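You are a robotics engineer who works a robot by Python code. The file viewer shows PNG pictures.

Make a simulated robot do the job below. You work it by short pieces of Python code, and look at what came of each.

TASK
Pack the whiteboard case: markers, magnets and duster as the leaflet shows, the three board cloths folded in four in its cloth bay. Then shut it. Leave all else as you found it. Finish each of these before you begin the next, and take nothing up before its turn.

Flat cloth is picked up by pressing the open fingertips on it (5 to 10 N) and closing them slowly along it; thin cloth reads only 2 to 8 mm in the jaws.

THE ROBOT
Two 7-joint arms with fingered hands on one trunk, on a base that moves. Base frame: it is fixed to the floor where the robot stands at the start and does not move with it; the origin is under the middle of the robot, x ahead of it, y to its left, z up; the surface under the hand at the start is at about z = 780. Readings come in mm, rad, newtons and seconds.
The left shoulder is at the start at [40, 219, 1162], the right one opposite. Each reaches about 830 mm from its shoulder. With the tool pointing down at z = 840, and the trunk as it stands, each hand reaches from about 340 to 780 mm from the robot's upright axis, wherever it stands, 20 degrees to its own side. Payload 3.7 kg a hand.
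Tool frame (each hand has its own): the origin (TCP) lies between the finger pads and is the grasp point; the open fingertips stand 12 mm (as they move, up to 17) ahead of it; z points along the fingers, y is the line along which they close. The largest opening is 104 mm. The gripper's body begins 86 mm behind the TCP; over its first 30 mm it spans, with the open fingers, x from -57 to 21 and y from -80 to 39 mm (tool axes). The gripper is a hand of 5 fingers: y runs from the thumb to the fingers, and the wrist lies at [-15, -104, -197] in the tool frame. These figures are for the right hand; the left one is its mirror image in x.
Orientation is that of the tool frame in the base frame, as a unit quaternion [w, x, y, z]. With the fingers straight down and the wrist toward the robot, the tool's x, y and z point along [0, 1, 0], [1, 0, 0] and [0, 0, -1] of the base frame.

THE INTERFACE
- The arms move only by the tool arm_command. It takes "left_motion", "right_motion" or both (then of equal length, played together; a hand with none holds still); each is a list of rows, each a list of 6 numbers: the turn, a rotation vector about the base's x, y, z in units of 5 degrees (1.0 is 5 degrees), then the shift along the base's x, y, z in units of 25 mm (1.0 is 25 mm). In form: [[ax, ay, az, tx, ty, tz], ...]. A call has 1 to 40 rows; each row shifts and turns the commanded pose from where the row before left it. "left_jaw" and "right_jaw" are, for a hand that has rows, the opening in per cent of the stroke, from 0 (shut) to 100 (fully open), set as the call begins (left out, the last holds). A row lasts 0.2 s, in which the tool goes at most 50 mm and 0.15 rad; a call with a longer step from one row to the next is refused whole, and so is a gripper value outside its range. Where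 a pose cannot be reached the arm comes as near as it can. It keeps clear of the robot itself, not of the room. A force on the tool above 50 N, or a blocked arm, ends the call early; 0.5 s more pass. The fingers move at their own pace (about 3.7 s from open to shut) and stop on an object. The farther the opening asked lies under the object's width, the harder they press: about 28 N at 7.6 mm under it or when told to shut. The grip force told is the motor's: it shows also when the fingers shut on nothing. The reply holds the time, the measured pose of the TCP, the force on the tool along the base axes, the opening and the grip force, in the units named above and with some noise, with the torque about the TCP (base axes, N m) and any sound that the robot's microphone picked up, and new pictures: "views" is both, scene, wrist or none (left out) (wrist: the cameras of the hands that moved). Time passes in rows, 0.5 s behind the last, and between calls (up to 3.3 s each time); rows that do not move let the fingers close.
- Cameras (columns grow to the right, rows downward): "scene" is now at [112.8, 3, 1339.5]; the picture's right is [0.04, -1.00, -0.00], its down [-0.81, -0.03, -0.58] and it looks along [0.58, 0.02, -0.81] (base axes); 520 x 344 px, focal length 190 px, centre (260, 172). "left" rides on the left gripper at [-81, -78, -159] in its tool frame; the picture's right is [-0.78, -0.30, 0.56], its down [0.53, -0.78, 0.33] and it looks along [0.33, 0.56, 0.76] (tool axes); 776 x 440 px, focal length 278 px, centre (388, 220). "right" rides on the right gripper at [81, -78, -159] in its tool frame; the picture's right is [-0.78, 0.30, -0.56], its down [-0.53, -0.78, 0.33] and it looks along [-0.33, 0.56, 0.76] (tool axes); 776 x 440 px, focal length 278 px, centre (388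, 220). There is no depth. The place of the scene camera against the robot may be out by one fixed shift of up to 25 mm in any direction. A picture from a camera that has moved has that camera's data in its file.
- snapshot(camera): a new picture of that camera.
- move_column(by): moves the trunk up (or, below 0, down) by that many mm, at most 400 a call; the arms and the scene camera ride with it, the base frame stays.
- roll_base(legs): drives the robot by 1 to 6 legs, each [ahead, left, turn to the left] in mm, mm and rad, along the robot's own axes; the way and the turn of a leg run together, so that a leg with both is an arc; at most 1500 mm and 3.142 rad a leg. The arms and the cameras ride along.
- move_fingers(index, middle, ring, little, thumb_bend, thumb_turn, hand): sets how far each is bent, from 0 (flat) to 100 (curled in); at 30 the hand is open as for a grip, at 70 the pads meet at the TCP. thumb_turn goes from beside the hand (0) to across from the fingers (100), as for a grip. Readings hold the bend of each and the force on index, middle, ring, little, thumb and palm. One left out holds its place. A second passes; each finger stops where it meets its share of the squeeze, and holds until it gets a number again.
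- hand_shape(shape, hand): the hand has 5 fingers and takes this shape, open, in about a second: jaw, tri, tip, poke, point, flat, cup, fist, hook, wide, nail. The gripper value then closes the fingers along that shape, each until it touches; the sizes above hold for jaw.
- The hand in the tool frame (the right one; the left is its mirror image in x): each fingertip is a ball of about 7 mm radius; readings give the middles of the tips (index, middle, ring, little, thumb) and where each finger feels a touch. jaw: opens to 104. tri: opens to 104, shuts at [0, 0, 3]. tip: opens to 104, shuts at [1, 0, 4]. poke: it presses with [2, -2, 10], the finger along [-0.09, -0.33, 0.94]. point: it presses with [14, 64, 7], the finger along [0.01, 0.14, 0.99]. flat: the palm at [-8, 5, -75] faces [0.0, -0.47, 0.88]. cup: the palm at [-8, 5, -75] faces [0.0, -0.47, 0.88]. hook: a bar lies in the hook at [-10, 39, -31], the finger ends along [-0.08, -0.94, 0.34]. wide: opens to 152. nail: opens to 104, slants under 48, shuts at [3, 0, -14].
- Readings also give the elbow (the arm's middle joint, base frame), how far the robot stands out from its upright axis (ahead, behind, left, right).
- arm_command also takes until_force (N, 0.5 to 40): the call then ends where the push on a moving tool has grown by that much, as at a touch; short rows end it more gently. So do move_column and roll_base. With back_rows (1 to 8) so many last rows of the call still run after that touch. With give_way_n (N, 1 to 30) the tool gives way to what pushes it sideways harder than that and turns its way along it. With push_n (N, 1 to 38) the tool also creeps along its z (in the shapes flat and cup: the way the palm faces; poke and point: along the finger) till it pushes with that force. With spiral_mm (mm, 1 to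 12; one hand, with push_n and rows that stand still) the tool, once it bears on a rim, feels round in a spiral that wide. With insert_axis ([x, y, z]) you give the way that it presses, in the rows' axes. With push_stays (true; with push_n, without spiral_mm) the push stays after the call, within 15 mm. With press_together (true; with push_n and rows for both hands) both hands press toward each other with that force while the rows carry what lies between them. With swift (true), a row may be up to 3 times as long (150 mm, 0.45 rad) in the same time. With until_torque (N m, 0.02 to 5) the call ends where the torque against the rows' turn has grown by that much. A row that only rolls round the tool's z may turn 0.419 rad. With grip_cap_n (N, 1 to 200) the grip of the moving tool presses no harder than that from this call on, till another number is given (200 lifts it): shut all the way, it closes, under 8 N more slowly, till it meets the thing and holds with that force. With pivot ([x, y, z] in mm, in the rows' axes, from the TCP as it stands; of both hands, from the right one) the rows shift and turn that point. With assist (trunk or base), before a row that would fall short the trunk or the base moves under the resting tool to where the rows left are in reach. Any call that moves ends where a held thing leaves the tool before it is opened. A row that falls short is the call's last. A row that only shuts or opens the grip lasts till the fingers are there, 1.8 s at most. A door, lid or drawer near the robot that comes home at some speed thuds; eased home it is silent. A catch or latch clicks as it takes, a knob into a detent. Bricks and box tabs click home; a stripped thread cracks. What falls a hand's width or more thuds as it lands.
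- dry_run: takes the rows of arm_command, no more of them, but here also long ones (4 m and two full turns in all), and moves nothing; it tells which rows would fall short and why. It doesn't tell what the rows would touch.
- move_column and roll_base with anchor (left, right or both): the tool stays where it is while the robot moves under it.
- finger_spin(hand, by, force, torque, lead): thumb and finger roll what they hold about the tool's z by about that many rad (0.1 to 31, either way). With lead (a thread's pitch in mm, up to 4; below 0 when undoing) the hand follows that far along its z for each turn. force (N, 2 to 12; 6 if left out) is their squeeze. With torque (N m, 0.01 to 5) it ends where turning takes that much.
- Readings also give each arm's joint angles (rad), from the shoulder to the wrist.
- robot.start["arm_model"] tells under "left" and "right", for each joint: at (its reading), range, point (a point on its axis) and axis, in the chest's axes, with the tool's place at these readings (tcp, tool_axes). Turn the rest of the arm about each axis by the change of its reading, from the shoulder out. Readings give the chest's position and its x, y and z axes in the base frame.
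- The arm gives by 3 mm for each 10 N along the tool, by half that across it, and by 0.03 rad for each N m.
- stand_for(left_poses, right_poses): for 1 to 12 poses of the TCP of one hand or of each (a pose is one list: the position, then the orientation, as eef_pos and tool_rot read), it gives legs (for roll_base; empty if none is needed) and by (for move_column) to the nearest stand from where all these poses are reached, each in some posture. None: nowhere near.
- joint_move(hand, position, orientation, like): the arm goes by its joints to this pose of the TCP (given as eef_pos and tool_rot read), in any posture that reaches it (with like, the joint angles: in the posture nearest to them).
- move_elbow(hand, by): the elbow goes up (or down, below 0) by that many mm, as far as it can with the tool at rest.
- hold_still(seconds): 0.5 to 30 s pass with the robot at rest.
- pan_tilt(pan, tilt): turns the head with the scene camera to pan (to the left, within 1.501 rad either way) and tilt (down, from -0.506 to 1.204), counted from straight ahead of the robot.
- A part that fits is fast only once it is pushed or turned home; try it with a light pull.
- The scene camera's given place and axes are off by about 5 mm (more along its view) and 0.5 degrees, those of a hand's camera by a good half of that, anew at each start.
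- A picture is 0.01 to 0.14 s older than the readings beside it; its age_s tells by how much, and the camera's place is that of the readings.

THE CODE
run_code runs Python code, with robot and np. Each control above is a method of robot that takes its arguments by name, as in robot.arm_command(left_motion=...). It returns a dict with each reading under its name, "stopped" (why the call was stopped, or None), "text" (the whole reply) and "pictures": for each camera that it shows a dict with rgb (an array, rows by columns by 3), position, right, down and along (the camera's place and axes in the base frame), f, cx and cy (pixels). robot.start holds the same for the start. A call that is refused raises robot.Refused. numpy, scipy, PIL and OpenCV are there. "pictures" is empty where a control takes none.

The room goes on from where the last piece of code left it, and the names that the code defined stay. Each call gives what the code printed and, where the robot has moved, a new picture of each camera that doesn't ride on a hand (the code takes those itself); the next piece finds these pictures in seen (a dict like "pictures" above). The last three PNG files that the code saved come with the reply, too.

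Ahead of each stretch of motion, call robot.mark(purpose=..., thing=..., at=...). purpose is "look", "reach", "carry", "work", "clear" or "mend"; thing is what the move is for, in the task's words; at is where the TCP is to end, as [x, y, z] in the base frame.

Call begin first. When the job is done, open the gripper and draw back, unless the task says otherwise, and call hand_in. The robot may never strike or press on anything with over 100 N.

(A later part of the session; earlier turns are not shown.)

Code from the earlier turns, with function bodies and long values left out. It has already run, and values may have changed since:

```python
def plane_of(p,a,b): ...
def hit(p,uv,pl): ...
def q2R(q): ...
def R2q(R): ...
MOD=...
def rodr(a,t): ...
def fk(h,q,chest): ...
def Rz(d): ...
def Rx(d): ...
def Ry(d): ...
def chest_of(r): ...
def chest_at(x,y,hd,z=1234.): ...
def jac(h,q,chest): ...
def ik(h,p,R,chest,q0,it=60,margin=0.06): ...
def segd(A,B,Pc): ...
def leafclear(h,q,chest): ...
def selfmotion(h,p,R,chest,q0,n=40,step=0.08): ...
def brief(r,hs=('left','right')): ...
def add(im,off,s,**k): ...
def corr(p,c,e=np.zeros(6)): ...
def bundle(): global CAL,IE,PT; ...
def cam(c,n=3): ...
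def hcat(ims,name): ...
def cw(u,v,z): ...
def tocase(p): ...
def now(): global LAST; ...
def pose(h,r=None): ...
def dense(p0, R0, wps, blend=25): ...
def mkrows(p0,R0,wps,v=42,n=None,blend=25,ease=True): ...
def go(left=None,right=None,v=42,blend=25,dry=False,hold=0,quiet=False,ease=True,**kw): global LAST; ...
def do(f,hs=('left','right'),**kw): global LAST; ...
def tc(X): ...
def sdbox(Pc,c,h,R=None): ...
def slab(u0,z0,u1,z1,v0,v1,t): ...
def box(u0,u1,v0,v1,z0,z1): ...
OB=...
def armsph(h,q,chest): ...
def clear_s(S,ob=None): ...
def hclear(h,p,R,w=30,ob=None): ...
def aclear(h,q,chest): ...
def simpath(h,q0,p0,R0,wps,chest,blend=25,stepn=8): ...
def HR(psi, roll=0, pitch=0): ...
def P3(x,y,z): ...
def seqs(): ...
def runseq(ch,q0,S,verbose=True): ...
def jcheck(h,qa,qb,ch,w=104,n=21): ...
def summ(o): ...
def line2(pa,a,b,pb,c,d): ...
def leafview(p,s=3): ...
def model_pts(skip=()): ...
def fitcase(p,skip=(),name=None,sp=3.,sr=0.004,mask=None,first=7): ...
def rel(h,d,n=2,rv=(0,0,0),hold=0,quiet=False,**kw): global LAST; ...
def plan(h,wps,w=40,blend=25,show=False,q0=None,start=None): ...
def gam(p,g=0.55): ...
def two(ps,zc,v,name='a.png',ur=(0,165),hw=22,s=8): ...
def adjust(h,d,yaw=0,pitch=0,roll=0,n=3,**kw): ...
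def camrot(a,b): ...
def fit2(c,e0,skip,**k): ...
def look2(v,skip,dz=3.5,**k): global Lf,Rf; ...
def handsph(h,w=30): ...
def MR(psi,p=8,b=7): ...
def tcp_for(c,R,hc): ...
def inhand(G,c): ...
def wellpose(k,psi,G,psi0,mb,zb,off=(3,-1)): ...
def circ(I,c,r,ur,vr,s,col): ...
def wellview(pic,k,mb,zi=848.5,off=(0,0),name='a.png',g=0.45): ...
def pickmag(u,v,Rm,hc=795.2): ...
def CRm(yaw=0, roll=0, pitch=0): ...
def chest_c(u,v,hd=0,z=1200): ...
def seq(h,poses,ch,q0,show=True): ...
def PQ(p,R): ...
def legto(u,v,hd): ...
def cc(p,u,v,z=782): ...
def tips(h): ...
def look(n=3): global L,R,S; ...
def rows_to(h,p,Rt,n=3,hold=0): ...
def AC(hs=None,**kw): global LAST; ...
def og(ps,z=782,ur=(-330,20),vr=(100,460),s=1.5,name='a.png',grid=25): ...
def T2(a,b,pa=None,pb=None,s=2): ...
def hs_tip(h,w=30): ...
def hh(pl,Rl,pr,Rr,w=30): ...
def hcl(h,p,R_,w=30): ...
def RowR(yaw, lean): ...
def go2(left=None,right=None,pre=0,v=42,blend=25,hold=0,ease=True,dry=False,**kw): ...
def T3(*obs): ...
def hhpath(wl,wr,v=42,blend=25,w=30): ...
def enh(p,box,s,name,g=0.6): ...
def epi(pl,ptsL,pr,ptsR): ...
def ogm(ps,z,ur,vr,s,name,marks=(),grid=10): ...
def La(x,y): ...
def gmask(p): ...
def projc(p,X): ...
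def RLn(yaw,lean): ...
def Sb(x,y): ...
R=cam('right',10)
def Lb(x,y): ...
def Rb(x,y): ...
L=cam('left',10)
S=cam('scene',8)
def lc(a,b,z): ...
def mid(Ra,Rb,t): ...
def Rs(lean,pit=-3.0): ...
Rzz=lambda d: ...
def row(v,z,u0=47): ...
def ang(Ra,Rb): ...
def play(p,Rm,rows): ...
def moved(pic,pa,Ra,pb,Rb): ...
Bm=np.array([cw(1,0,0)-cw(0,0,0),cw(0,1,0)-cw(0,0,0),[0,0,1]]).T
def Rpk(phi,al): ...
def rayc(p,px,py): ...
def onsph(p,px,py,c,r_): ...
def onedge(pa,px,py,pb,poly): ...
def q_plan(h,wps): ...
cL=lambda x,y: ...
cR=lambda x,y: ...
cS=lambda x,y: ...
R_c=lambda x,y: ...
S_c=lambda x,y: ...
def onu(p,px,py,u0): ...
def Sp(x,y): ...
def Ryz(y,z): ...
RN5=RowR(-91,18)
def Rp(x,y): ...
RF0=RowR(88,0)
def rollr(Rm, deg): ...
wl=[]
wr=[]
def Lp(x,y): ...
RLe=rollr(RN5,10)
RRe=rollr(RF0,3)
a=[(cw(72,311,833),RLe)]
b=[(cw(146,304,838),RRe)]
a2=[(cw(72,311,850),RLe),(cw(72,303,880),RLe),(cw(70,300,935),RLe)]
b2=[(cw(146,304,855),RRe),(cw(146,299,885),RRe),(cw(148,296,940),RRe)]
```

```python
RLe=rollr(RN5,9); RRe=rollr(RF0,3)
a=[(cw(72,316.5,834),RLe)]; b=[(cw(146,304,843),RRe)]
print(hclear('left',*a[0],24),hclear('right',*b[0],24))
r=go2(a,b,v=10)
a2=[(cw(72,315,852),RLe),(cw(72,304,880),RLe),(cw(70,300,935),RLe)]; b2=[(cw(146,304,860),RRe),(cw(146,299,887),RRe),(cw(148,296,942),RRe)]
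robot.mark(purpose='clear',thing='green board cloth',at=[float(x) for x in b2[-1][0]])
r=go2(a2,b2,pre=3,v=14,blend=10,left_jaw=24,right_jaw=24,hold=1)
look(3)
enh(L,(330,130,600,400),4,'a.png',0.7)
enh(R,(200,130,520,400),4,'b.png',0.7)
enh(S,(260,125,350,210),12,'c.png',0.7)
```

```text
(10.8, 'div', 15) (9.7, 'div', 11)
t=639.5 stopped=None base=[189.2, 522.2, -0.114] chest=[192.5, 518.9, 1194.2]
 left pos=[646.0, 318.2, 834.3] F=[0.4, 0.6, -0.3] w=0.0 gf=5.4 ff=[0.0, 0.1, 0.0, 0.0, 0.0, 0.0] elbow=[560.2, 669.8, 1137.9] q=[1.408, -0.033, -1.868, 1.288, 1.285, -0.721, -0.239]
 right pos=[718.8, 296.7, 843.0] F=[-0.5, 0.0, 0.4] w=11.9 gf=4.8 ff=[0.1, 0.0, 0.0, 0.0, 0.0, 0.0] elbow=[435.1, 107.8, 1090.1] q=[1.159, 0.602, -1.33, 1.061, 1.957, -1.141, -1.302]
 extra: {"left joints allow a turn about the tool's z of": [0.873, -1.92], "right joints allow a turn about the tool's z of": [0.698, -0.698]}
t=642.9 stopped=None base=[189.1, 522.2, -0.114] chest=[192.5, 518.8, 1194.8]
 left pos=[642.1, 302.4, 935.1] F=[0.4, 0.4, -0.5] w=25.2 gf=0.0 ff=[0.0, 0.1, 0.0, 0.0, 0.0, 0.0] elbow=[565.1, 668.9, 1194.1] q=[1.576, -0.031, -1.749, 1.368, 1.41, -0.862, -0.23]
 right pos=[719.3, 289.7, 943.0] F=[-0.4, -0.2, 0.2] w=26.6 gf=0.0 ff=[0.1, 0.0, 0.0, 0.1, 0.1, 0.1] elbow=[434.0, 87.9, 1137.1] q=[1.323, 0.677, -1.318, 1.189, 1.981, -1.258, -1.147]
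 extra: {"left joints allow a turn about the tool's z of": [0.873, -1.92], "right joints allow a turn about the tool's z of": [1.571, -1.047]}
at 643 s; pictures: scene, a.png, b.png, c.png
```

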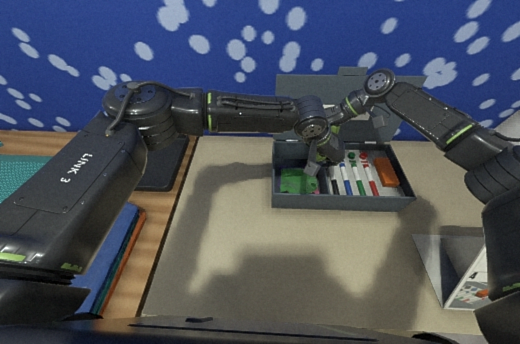

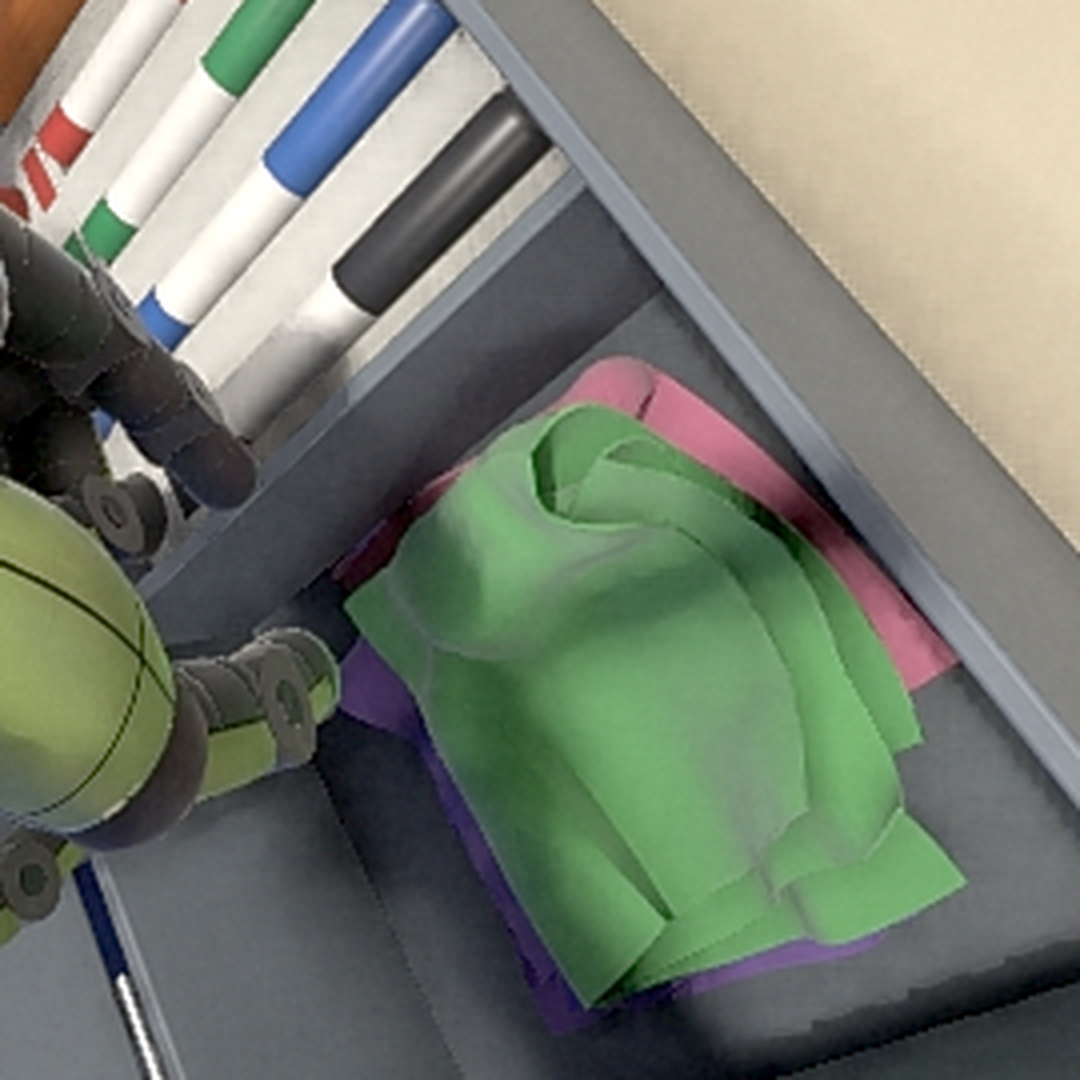

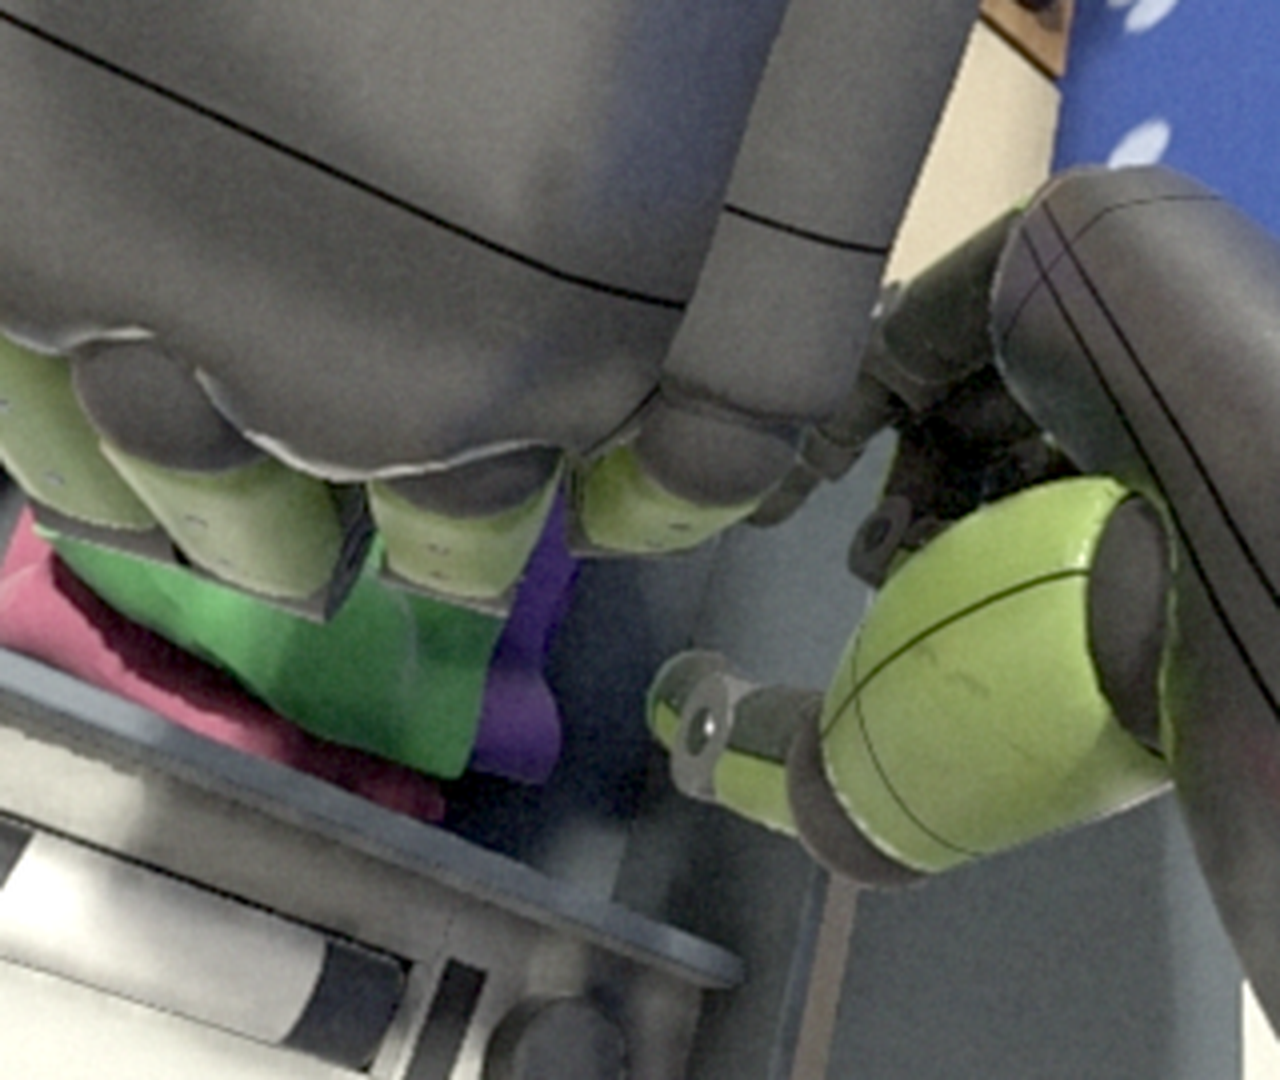

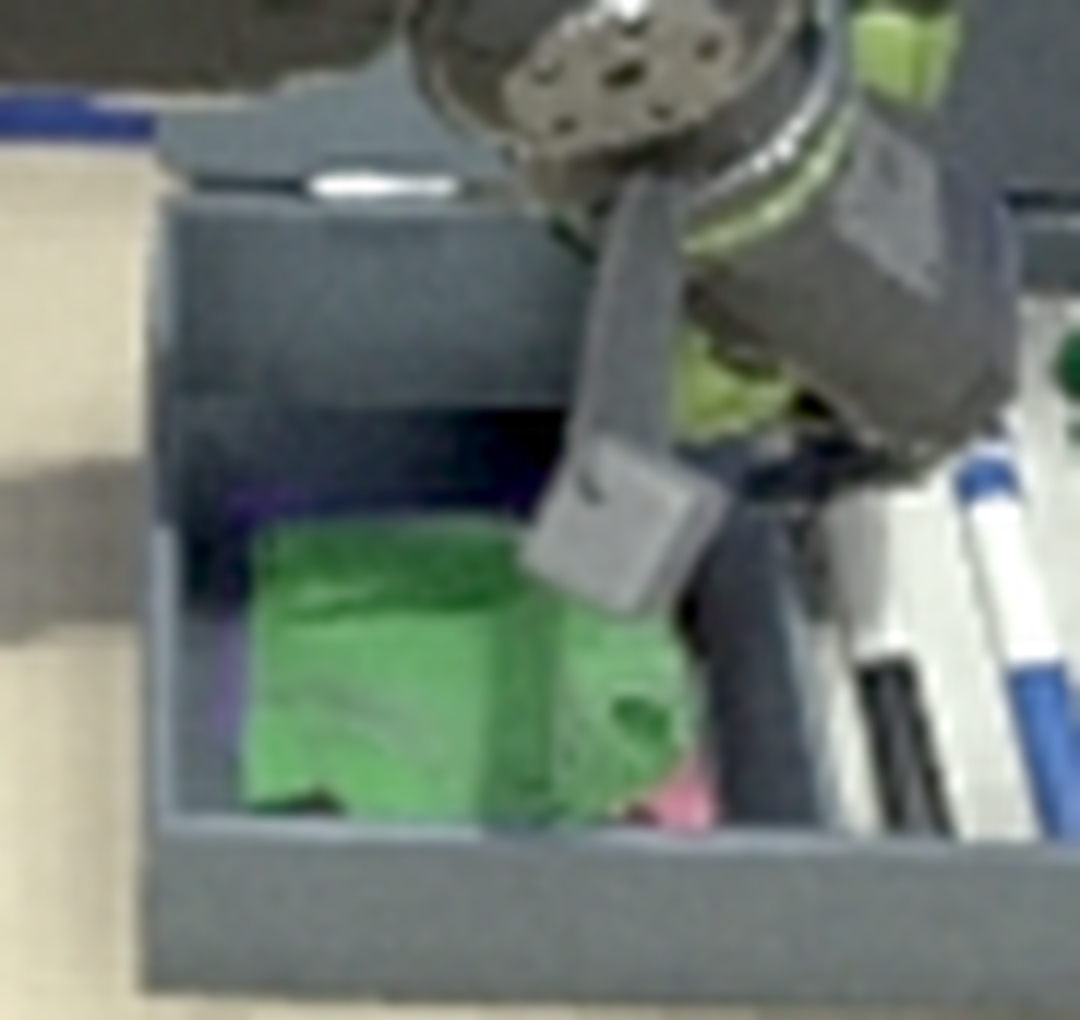

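```python
def Sp(x,y): return (S,260+x/12,125+y/12)
def Rp(x,y): return (R,200+x/4,130+y/4)
print('loop hole',T3(Lp(570,460),Sp(645,718)))
print('loop top',T3(Lp(535,480),Sp(625,695)))
print('centre corner',T3(Lp(345,603),Rp(458,778)))
print('IR corner',T3(Lp(965,880),Sp(245,805)))
print('far left',T3(Lp(590,1007),Sp(262,535)))
for k,(x,y,z) in {'OR':(920,740,812),'IR':(965,880,812),'IL':(778,895,822),'OL':(808,808,828),'farL':(590,1007,822),'centre':(345,603,825),'loop':(570,410,835)}.items():
    print(k,np.round(cc(*Lp(x,y),z)))
og([L,S],822,(-20,230),(230,450),3,'a.png')
enh(L,(400,200,590,400),6,'b.png',0.9)
```

```text
loop hole (array([ 46.1, 298.2, 852.9]), [0.2, 0.2])
loop top (array([ 61.4, 296.4, 841. ]), [2.5, 2.5])
centre corner (array([156.2, 278. , 806.2]), [0.4, 0.4])
IR corner (array([ 51.3, 403.2, 792.5]), [1.7, 1.7])
far left (array([136.2, 396.6, 815.4]), [2.7, 2.7])
OR [ 36. 376. 812.]
IR [ 45. 401. 812.]
IL [ 76. 390. 822.]
OL [ 57. 377. 828.]
farL [134. 396. 822.]
centre [141. 284. 825.]
loop [ 47. 284. 835.]
at 643 s; pictures: a.png, b.png
```

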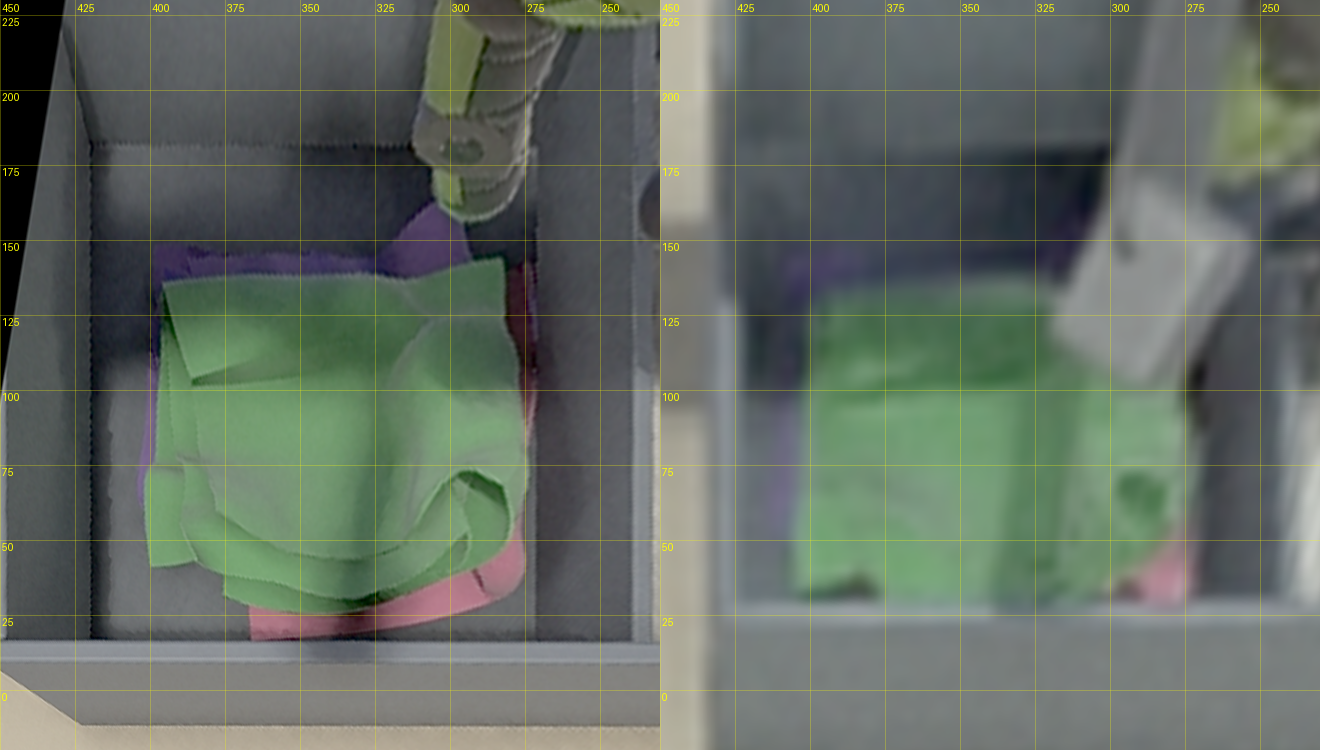

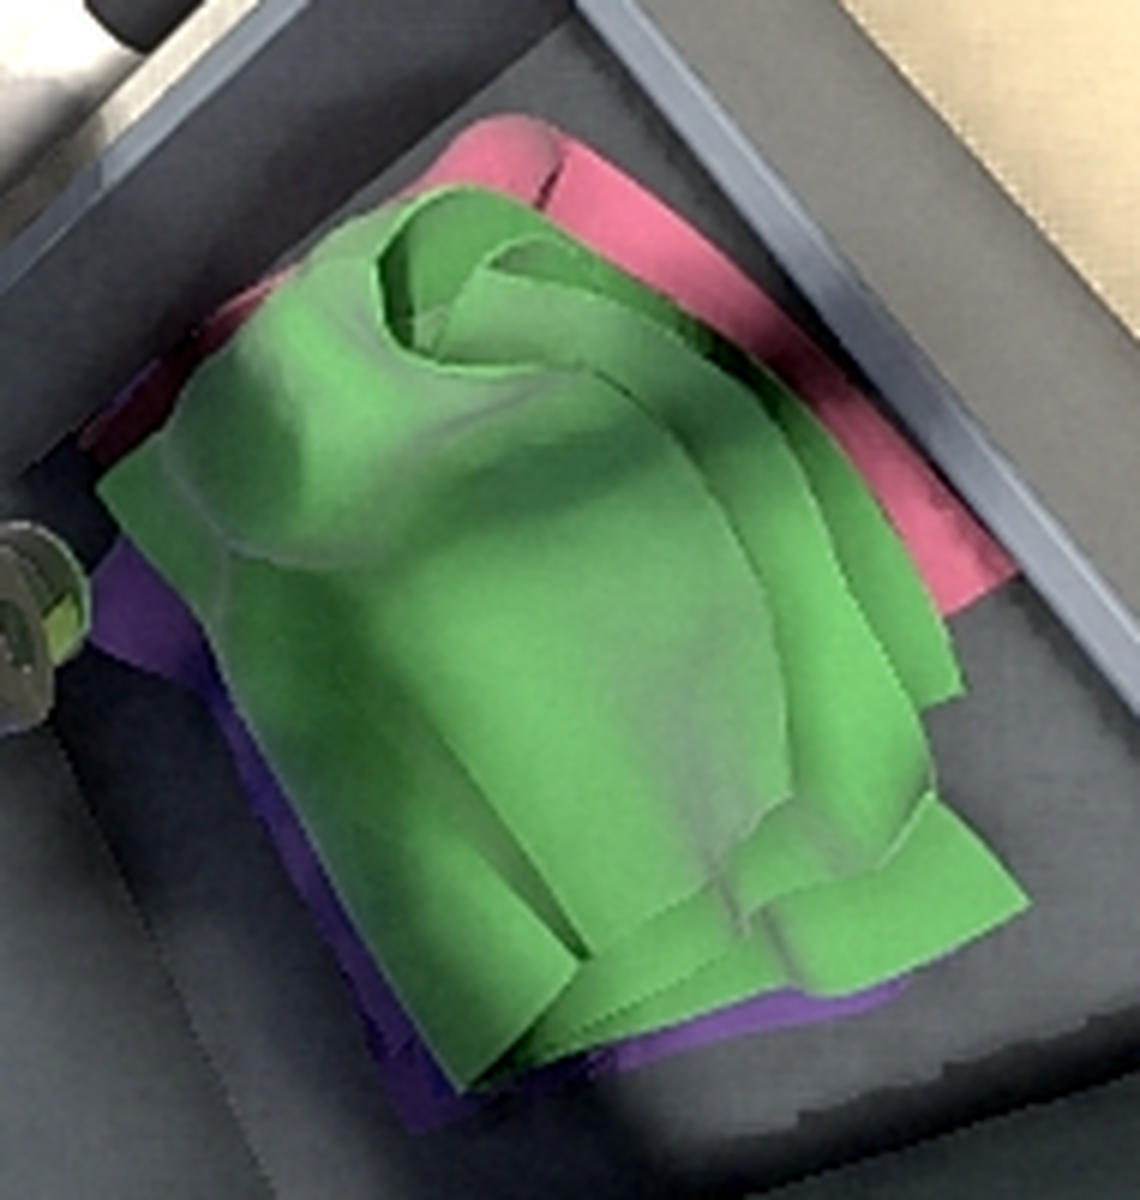

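```python
print(np.round(Bm.T@CRm(0,0,30),2))
print([MOD[h].keys() if isinstance(MOD[h],dict) else type(MOD[h]) for h in MOD])
am=robot.start['arm_model']['right']
print(am if not isinstance(am,dict) else {k:(v_ if k!='joints' else [j['range'] for j in v_]) for k,v_ in am.items()})
print(OB if isinstance(OB,(list,dict)) else type(OB))
```

```text
[[-0.   0.9  0.5]
 [ 1.  -0.  -0. ]
 [ 0.   0.5 -0.9]]
[dict_keys(['at', 'rng', 'pt', 'ax', 'tcp', 'R']), dict_keys(['at', 'rng', 'pt', 'ax', 'tcp', 'R'])]
{'at': [0.57352, 0.34784, 0.11345, 2.05338, 0.38519, -1.99002, 0.0754], 'range': [[-1.15192, 2.96706], [-0.40143, 2.56563], [-2.56563, 2.56563], [0.03491, 2.51327], [-2.86234, 2.86234], [-2.00713, 2.00713], [-3.00197, 3.00197]], 'point': [[37.2, -150.2, 0.7], [37.2, -218.7, 0.8], [85.9, -251.2, -74.3], [215.9, -329.1, -237.8], [277.6, -330.1, -164.6], [373.6, -317.3, 9.4], [406.7, -317.5, -34.5]], 'axis': [[0.0, -1.0, 0.0004], [-0.8387, -0.0002, -0.5446], [0.5119, -0.3412, -0.7883], [-0.2794, -0.934, 0.2228], [0.482, 0.0643, 0.8738], [0.0531, -0.9976, 0.0441], [0.6026, -0.0032, -0.798]], 'slides': [False, False, False, False, False, False, False], 'tcp': [478.3, -302.8, -187.7], 'tool_axes': [[0.007, 1.0, 0.0013], [1.0, -0.007, 0.001], [0.001, 0.0013, -1.0]]}
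{'leaf': (array([-192.5, -220. ,  912. ]), array([151.6, 212. ,   3.5]), array([[ 0.5,  0. , -0.9],
       [ 0. ,  1. ,  0. ],
       [ 0.9,  0. ,  0.5]])), 'gus1': (array([-143. ,  -93.5,  870. ]), array([93.4,  3.5, 30. ]), array([[-0.3,  0. , -1. ],
       [ 0. ,  1. ,  0. ],
       [ 1. ,  0. , -0.3]])), 'gus2': (array([-143. , -345.5,  870. ]), array([93.4,  3.5, 30. ]), array([[-0.3,  0. , -1. ],
       [ 0. ,  1. ,  0. ],
       [ 1. ,  0. , -0.3]])), 'front': (array([  3. , 214. , 828.5]), array([  3. , 214. ,  49.5]), None), 'back': (array([222., 214., 829.]), array([  3., 214.,  50.]), None), 'rwall': (array([112.5,   2.8, 828.5]), array([112.5,   2.8,  49.5]), None), 'lwall': (array([112.5, 425. , 828.5]), array([112.5,   3. ,  49.5]), None), 'div': (array([112.5, 247.5, 821. ]), array([112.5,   2.5,  42. ]), None), 'lid': (array([253.5, 213.5, 992. ]), array([112.1, 214.5,   3. ]), array([[ 0.2,  0. , -1. ],
       [ 0. ,  1. ,  0. ],
       [ 1. ,  0. ,  0.2]])), 'tab': (array([ 277.5,  213. , 1113. ]), array([11.3, 38. ,  3. ]), array([[ 0.2,  0. , -1. ],
       [ 0. ,  1. ,  0. ],
       [ 1. ,  0. ,  0.2]])), 'wallB': (array([ 370.,    0., 1250.]), array([  30., 2000., 1250.]), None), 'wallR': (array([-800., -491., 1250.]), array([1200.,   29., 1250.]), None)}
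at 643 s; pictures: none, as the robot has not moved
```

```python
HG=np.array([229.,880.])
def lidp(th,s=226,n=0,v_=213):
    t=np.radians(th); d=np.array([-np.cos(t),np.sin(t)]); nn=np.array([np.sin(t),np.cos(t)])
    q=HG+s*d+n*nn
    return np.array([q[0],v_,q[1]])
def lidposes(yaw0,yaw1,p0,p1,ths=(101,90,75,60,45,30,15,0)):
    out=[]
    for th in ths:
        f=1-th/101
        out.append((cw(*lidp(th)),CRm(yaw0+(yaw1-yaw0)*f,0,p0+(p1-p0)*f)))
    return out
for y0,y1,p0,p1 in ((0,0,22,38),(20,20,22,38),(0,-20,22,38)):
    print(y0,y1,p0,p1)
    w_=[(cw(165,260,1060),CRm(45,0,10)),(cw(*lidp(101,275)),CRm(y0,0,p0))]
    lp=lidposes(y0,y1,p0,p1)
    plan('right',w_+lp[:1])
    plan('right',w_+lp)
```

```text
0 0 22 38
right fail 0 arm (42.0, 'leaf', 7) hand (-2.2, 'tab', 19) @44/58 lim 0.75 j6 jump 0.04 min|q6| 0.89 q [1.59, 0.82, -1.43, 1.51, 0.84, -0.96, 0.88] elbow [ 410.   55. 1202.]
right fail 2 arm (42.0, 'leaf', 7) hand (-6.4, 'tab', 19) @59/97 lim 0.01 j4 jump 0.07 min|q6| 0.89 q [0.83, 1.24, -1.79, 2.32, -0.74, -1.23, 1.95] elbow [ 256.   -5. 1110.]
20 20 22 38
right fail 0 arm (42.0, 'leaf', 7) hand (-2.2, 'tab', 19) @36/47 lim 0.75 j6 jump 0.04 min|q6| 0.73 q [1.56, 0.87, -1.38, 1.38, 1.32, -0.73, 0.24] elbow [ 398.   45. 1195.]
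right fail 0 arm (42.0, 'leaf', 7) hand (-9.5, 'tab', 19) @48/86 lim 0.14 j4 jump 0.11 min|q6| 0.51 q [0.76, 1.42, -1.66, 2.21, -1.04, -0.69, 2.19] elbow [ 215.  -16. 1144.]
0 -20 22 38
right fail 0 arm (42.0, 'leaf', 7) hand (-2.2, 'tab', 19) @44/58 lim 0.75 j6 jump 0.04 min|q6| 0.89 q [1.59, 0.82, -1.43, 1.51, 0.84, -0.96, 0.88] elbow [ 410.   55. 1202.]
right fail 5 arm (34.1, 'leaf', 8) hand (-6.6, 'tab', 18) @59/97 lim 0.01 j4 jump 0.06 min|q6| 0.89 q [0.88, 0.98, -1.83, 2.31, -0.54, -1.78, 1.93] elbow [ 320.   30. 1068.]
at 643 s; pictures: none, as the robot has not moved
```

```python
RS=CRm(0,0,3)
RT0=CRm(22,0,22)
print(np.round(Bm.T@RT0,2))
pl,Rl=pose('left'); pr,Rr=pose('right')
wait=lidp(101,275)+np.array([-5,0,10])
wr=[(cw(155,262,1000),CRm(75,0,5)),(cw(175,235,1110),CRm(45,0,14)),(cw(215,220,1168),CRm(30,0,20)),(cw(*wait),RT0)]
wl=[(cw(62,318,935),mid(Rl,RS,0.1)),(cw(72,328,925),mid(Rl,RS,0.55)),(cw(82,326,905),mid(Rl,RS,0.92)),(cw(82,322,882),RS)]
plan('left',wl,w=30); plan('right',wr,w=50)
print(hhpath(wl,wr,v=35,w=40))
st=[(cw(82,311,860),RS),(cw(82,297,844),RS),(cw(82,287,832),RS),(cw(82,286,824),RS)]
plan('left',wl+st,w=30)
print([hclear('left',p,Rm,30) for p,Rm in st])
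```

```text
[[-0.4  0.9  0.3]
 [ 0.9  0.3  0.1]
 [ 0.   0.4 -0.9]]
left fail 0 arm (143.7, 'front', 19) hand (39.9, 'front', 28) @54/56 lim 0.28 j2 jump 0.06 min|q6| 0.85 q [1.36, -0.13, -1.73, 1.39, 0.67, -1.43, 1.66] elbow [ 550.  639. 1126.]
right fail 0 arm (45.4, 'leaf', 7) hand (20.2, 'wallB', 15) @41/43 lim 0.75 j6 jump 0.04 min|q6| 0.84 q [1.66, 0.82, -1.34, 1.29, 1.45, -0.84, 0.11] elbow [ 407.   54. 1219.]
[26.4, 38.4, 39.1, 42.2, 47.5, 58.5, 73.6, 91.3, 110.7, 129.9, 145.8, 163.2, 181.4, 194.0, 200.0, 211.0, 216.9]
left fail 0 arm (89.3, 'front', 19) hand (17.0, 'div', 14) @61/62 lim 0.13 j2 jump 0.06 min|q6| 0.85 q [1.24, -0.27, -1.8, 1.13, 0.61, -1.31, 1.66] elbow [ 523.  597. 1094.]
[(27.7, 'front', 11), (23.6, 'front', 11), (18.2, 'div', 14), (17.0, 'div', 14)]
at 643 s; pictures: none, as the robot has not moved
```

```python
wait=np.array([268,213,1160.])
wr=[(cw(155,262,1000),CRm(75,0,5)),(cw(175,235,1110),CRm(45,0,14)),(cw(215,220,1168),CRm(30,0,20)),(cw(*wait),RT0)]
plan('right',wr,w=42)
robot.mark(purpose='reach',thing='green board cloth',at=[float(x) for x in wl[-1][0]])
r=go2(wl,wr,v=35,left_jaw=30,right_jaw=42,hold=1)
look(3)
print(tips('left')[[0,4]],tips('right')[[0,4]])
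enh(L,(280,150,560,400),4,'a.png',0.7)
enh(R,(200,130,560,440),3.4,'b.png',0.7)
enh(S,(260,125,350,210),12,'c.png',0.7)
```

```text
right fail 0 arm (45.4, 'leaf', 7) hand (30.3, 'wallB', 15) @41/42 lim 0.75 j6 jump 0.04 min|q6| 0.84 q [1.66, 0.85, -1.34, 1.33, 1.43, -0.84, 0.14] elbow [ 401.   49. 1218.]
t=647.0 stopped=None base=[189.1, 522.2, -0.114] chest=[192.0, 518.4, 1194.5]
 left pos=[657.1, 323.1, 882.2] F=[0.4, 0.4, 0.0] w=30.1 gf=0.0 ff=[0.0, 0.0, 0.0, 0.0, 0.1, 0.1] elbow=[544.1, 645.0, 1100.0] q=[1.265, -0.113, -1.62, 1.396, 0.571, -1.496, 1.583]
 right pos=[829.0, 193.4, 1159.8] F=[-0.9, 0.4, 0.6] w=43.4 gf=0.1 ff=[0.1, 0.1, 0.1, 0.1, 0.1, 0.0] elbow=[398.0, 49.0, 1221.9] q=[1.67, 0.853, -1.361, 1.351, 1.431, -0.84, 0.15]
 extra: {"left joints allow a turn about the tool's z of": [2.269, -0.698], "right joints allow a turn about the tool's z of": [2.269, -1.047]}
[[105.4 321.9 879.7]
 [ 58.9 322.1 878. ]] [[ 293.6  223.9 1166.8]
 [ 242.7  203.4 1146.3]]
at 647 s; pictures: scene, a.png, b.png, c.png
```

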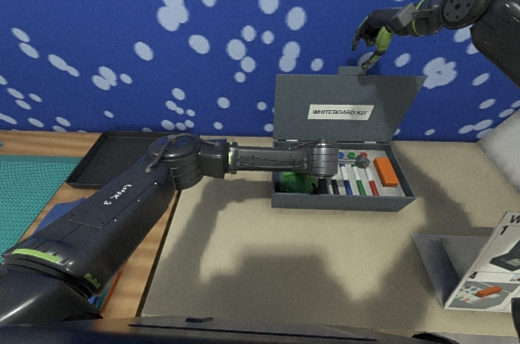

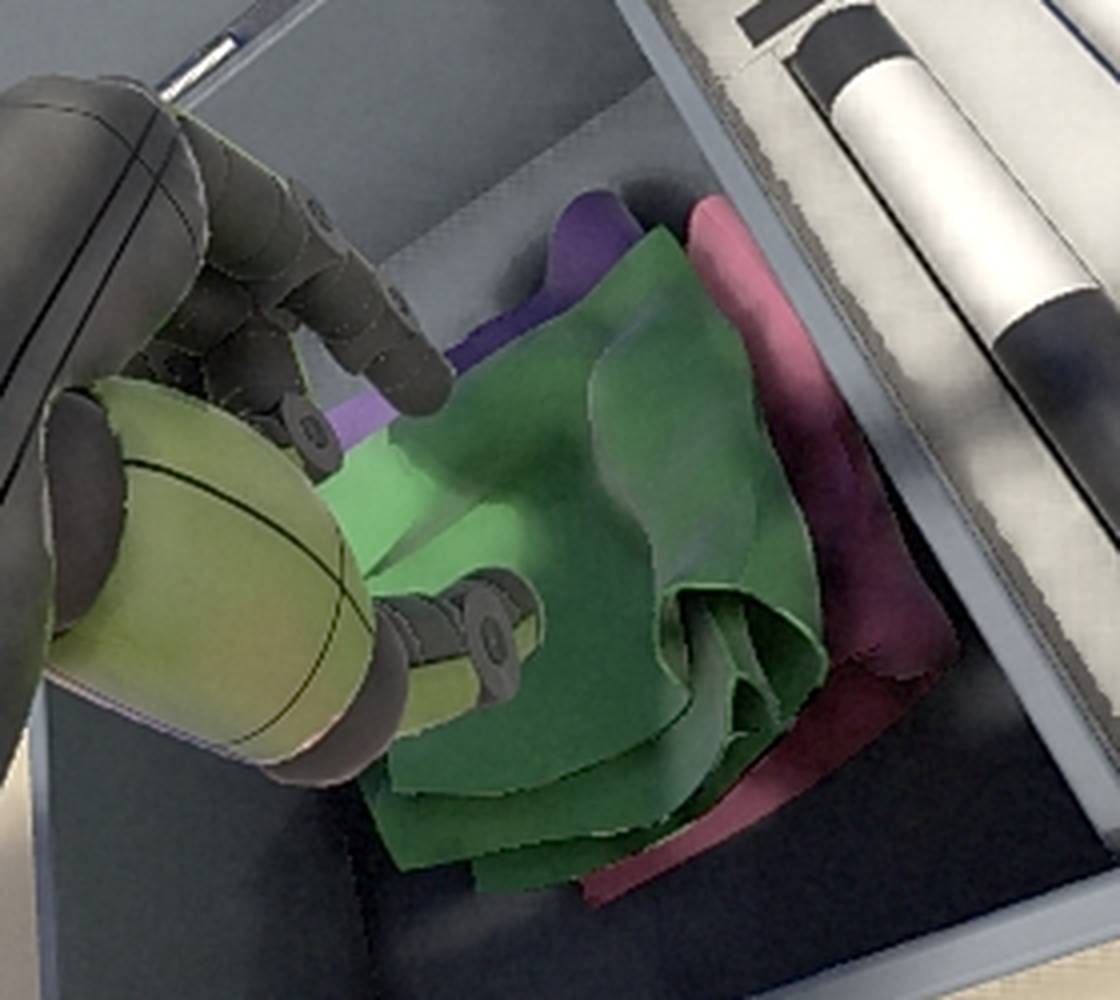

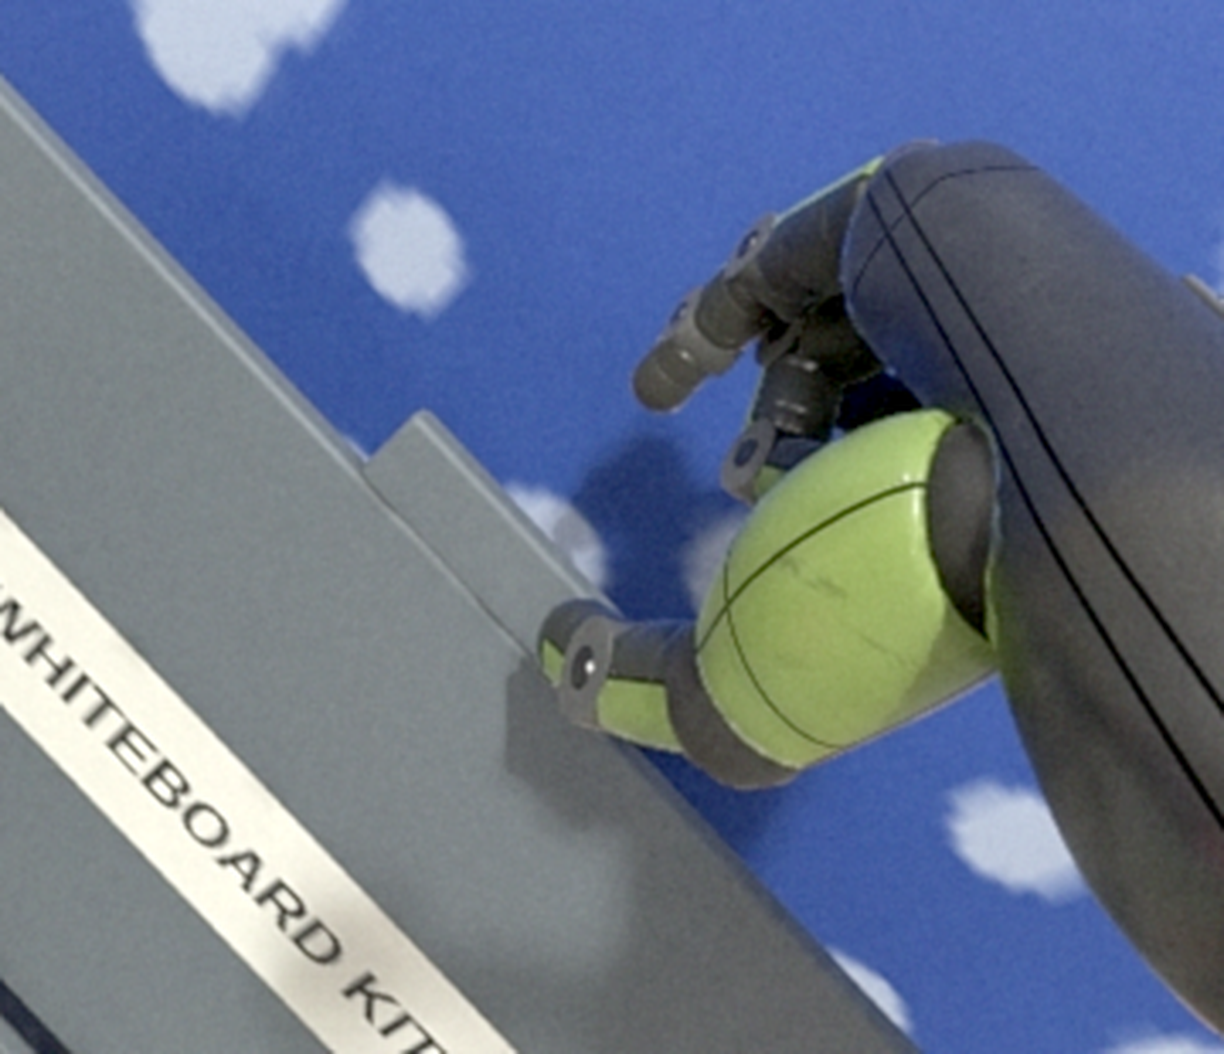

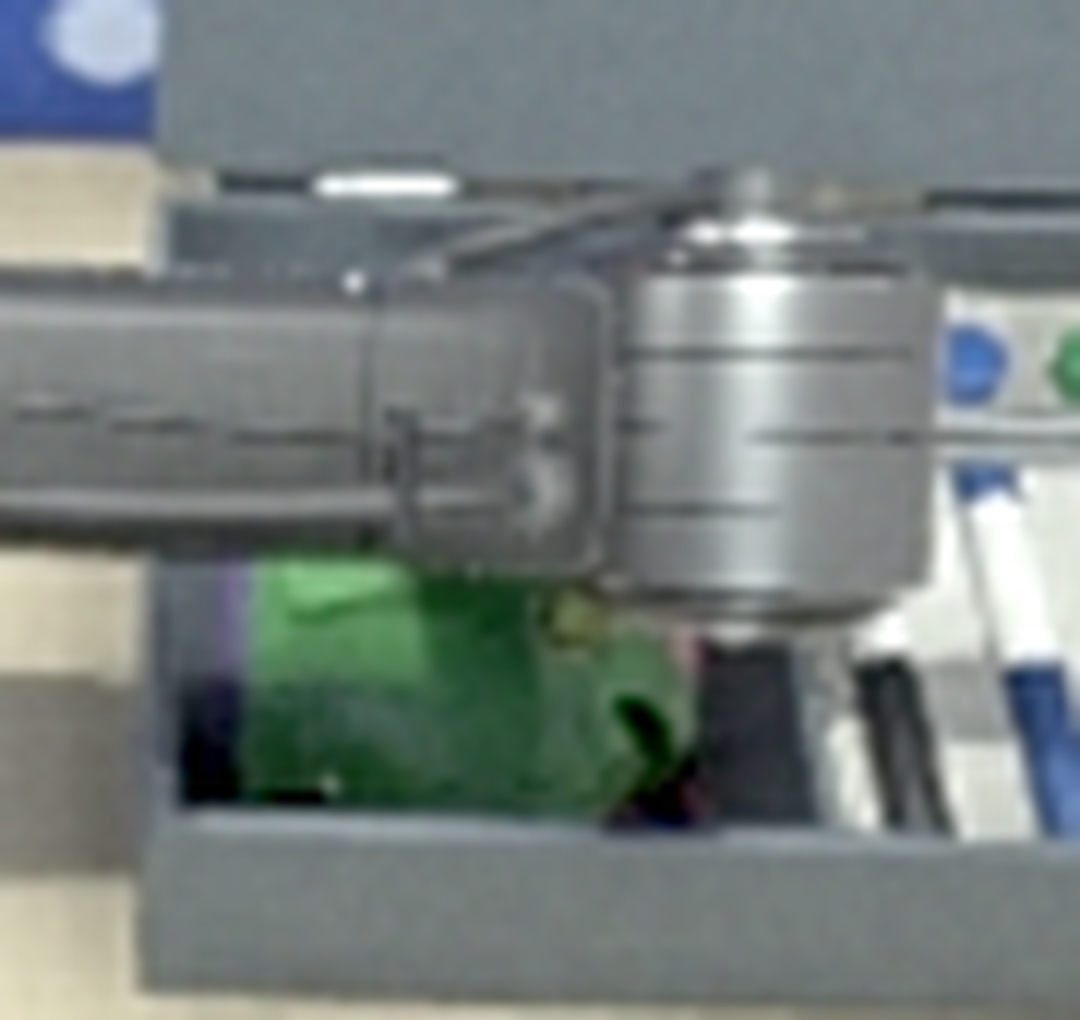

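```python
def Lp(x,y): return (L,280+x/4,150+y/4)
print(tc(np.array(L['position'])))
print('loop top',T3(Lp(678,590),Sp(620,700)))
print('loop right',T3(Lp(826,662),Sp(672,740)))
for k,(x,y) in {'top':(678,590),'right':(826,662),'left':(662,640),'neck':(690,695),'dome':(592,400),'dome2':(620,340),'mid':(640,520),'edge':(800,510)}.items():
    print(k,[np.round(cc(*Lp(x,y),z)).tolist() for z in (820,835,850)])
Lprev=L
```

```text
[  -2.4  240.2 1036.9]
loop top (array([ 59.6, 301.5, 842.8]), [1.8, 1.8])
loop right (array([ 42.9, 286.2, 841.4]), [3.2, 3.2])
top [[69.0, 310.0, 820.0], [64.0, 305.0, 835.0], [59.0, 300.0, 850.0]]
right [[45.0, 289.0, 820.0], [42.0, 286.0, 835.0], [38.0, 282.0, 850.0]]
left [[61.0, 317.0, 820.0], [57.0, 312.0, 835.0], [52.0, 306.0, 850.0]]
neck [[50.0, 316.0, 820.0], [46.0, 311.0, 835.0], [42.0, 305.0, 850.0]]
dome [[116.0, 311.0, 820.0], [108.0, 306.0, 835.0], [100.0, 301.0, 850.0]]
dome2 [[126.0, 299.0, 820.0], [117.0, 295.0, 835.0], [108.0, 291.0, 850.0]]
mid [[86.0, 312.0, 820.0], [80.0, 307.0, 835.0], [73.0, 302.0, 850.0]]
edge [[72.0, 280.0, 820.0], [67.0, 278.0, 835.0], [62.0, 275.0, 850.0]]
at 647 s; pictures: none, as the robot has not moved
```

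```python
st=[(cw(84,319,856),RS),(cw(84,307,843),RS),(cw(84,294,834),RS),(cw(84,290,827),RS)]
robot.mark(purpose='work',thing='green board cloth',at=[float(x) for x in st[-1][0]])
r=go2(st,None,v=10,blend=6,until_force=3)
print(tc(pose('left')[0]))
look(1); enh(L,(280,150,560,400),4,'b.png',0.7)
up=[(cw(84,290,850),RS),(cw(82,305,900),RS)]
robot.mark(purpose='clear',thing='green board cloth',at=[float(x) for x in up[-1][0]])
r=go2(up,None,v=18,blend=10,hold=1)
look(3)
enh(L,(280,150,560,400),4,'a.png',0.7)
enh(S,(260,125,350,210),12,'c.png',0.7)
```

```text
t=650.1 stopped=None base=[189.2, 522.2, -0.114] chest=[192.1, 518.1, 1193.7]
 left pos=[655.0, 289.4, 826.8] F=[0.5, 0.7, 0.7] w=30.4 gf=0.1 ff=[0.0, 0.0, 0.1, 0.1, 0.1, 0.1] elbow=[514.9, 608.2, 1064.9] q=[1.133, -0.243, -1.63, 1.152, 0.454, -1.388, 1.55]
 extra: {"left joints allow a turn about the tool's z of": [1.92, -0.349]}
[ 83.9 288.7 826.8]
t=651.8 stopped=None base=[189.1, 522.2, -0.114] chest=[192.1, 518.4, 1193.2]
 left pos=[655.3, 306.4, 899.9] F=[0.5, 0.3, -0.3] w=30.4 gf=0.1 ff=[0.1, 0.0, 0.1, 0.1, 0.0, 0.1] elbow=[538.1, 631.0, 1097.0] q=[1.253, -0.162, -1.543, 1.358, 0.55, -1.538, 1.517]
 extra: {"left joints allow a turn about the tool's z of": [2.269, -0.524]}
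at 652 s; pictures: scene, r.png, a.png, c.png
```

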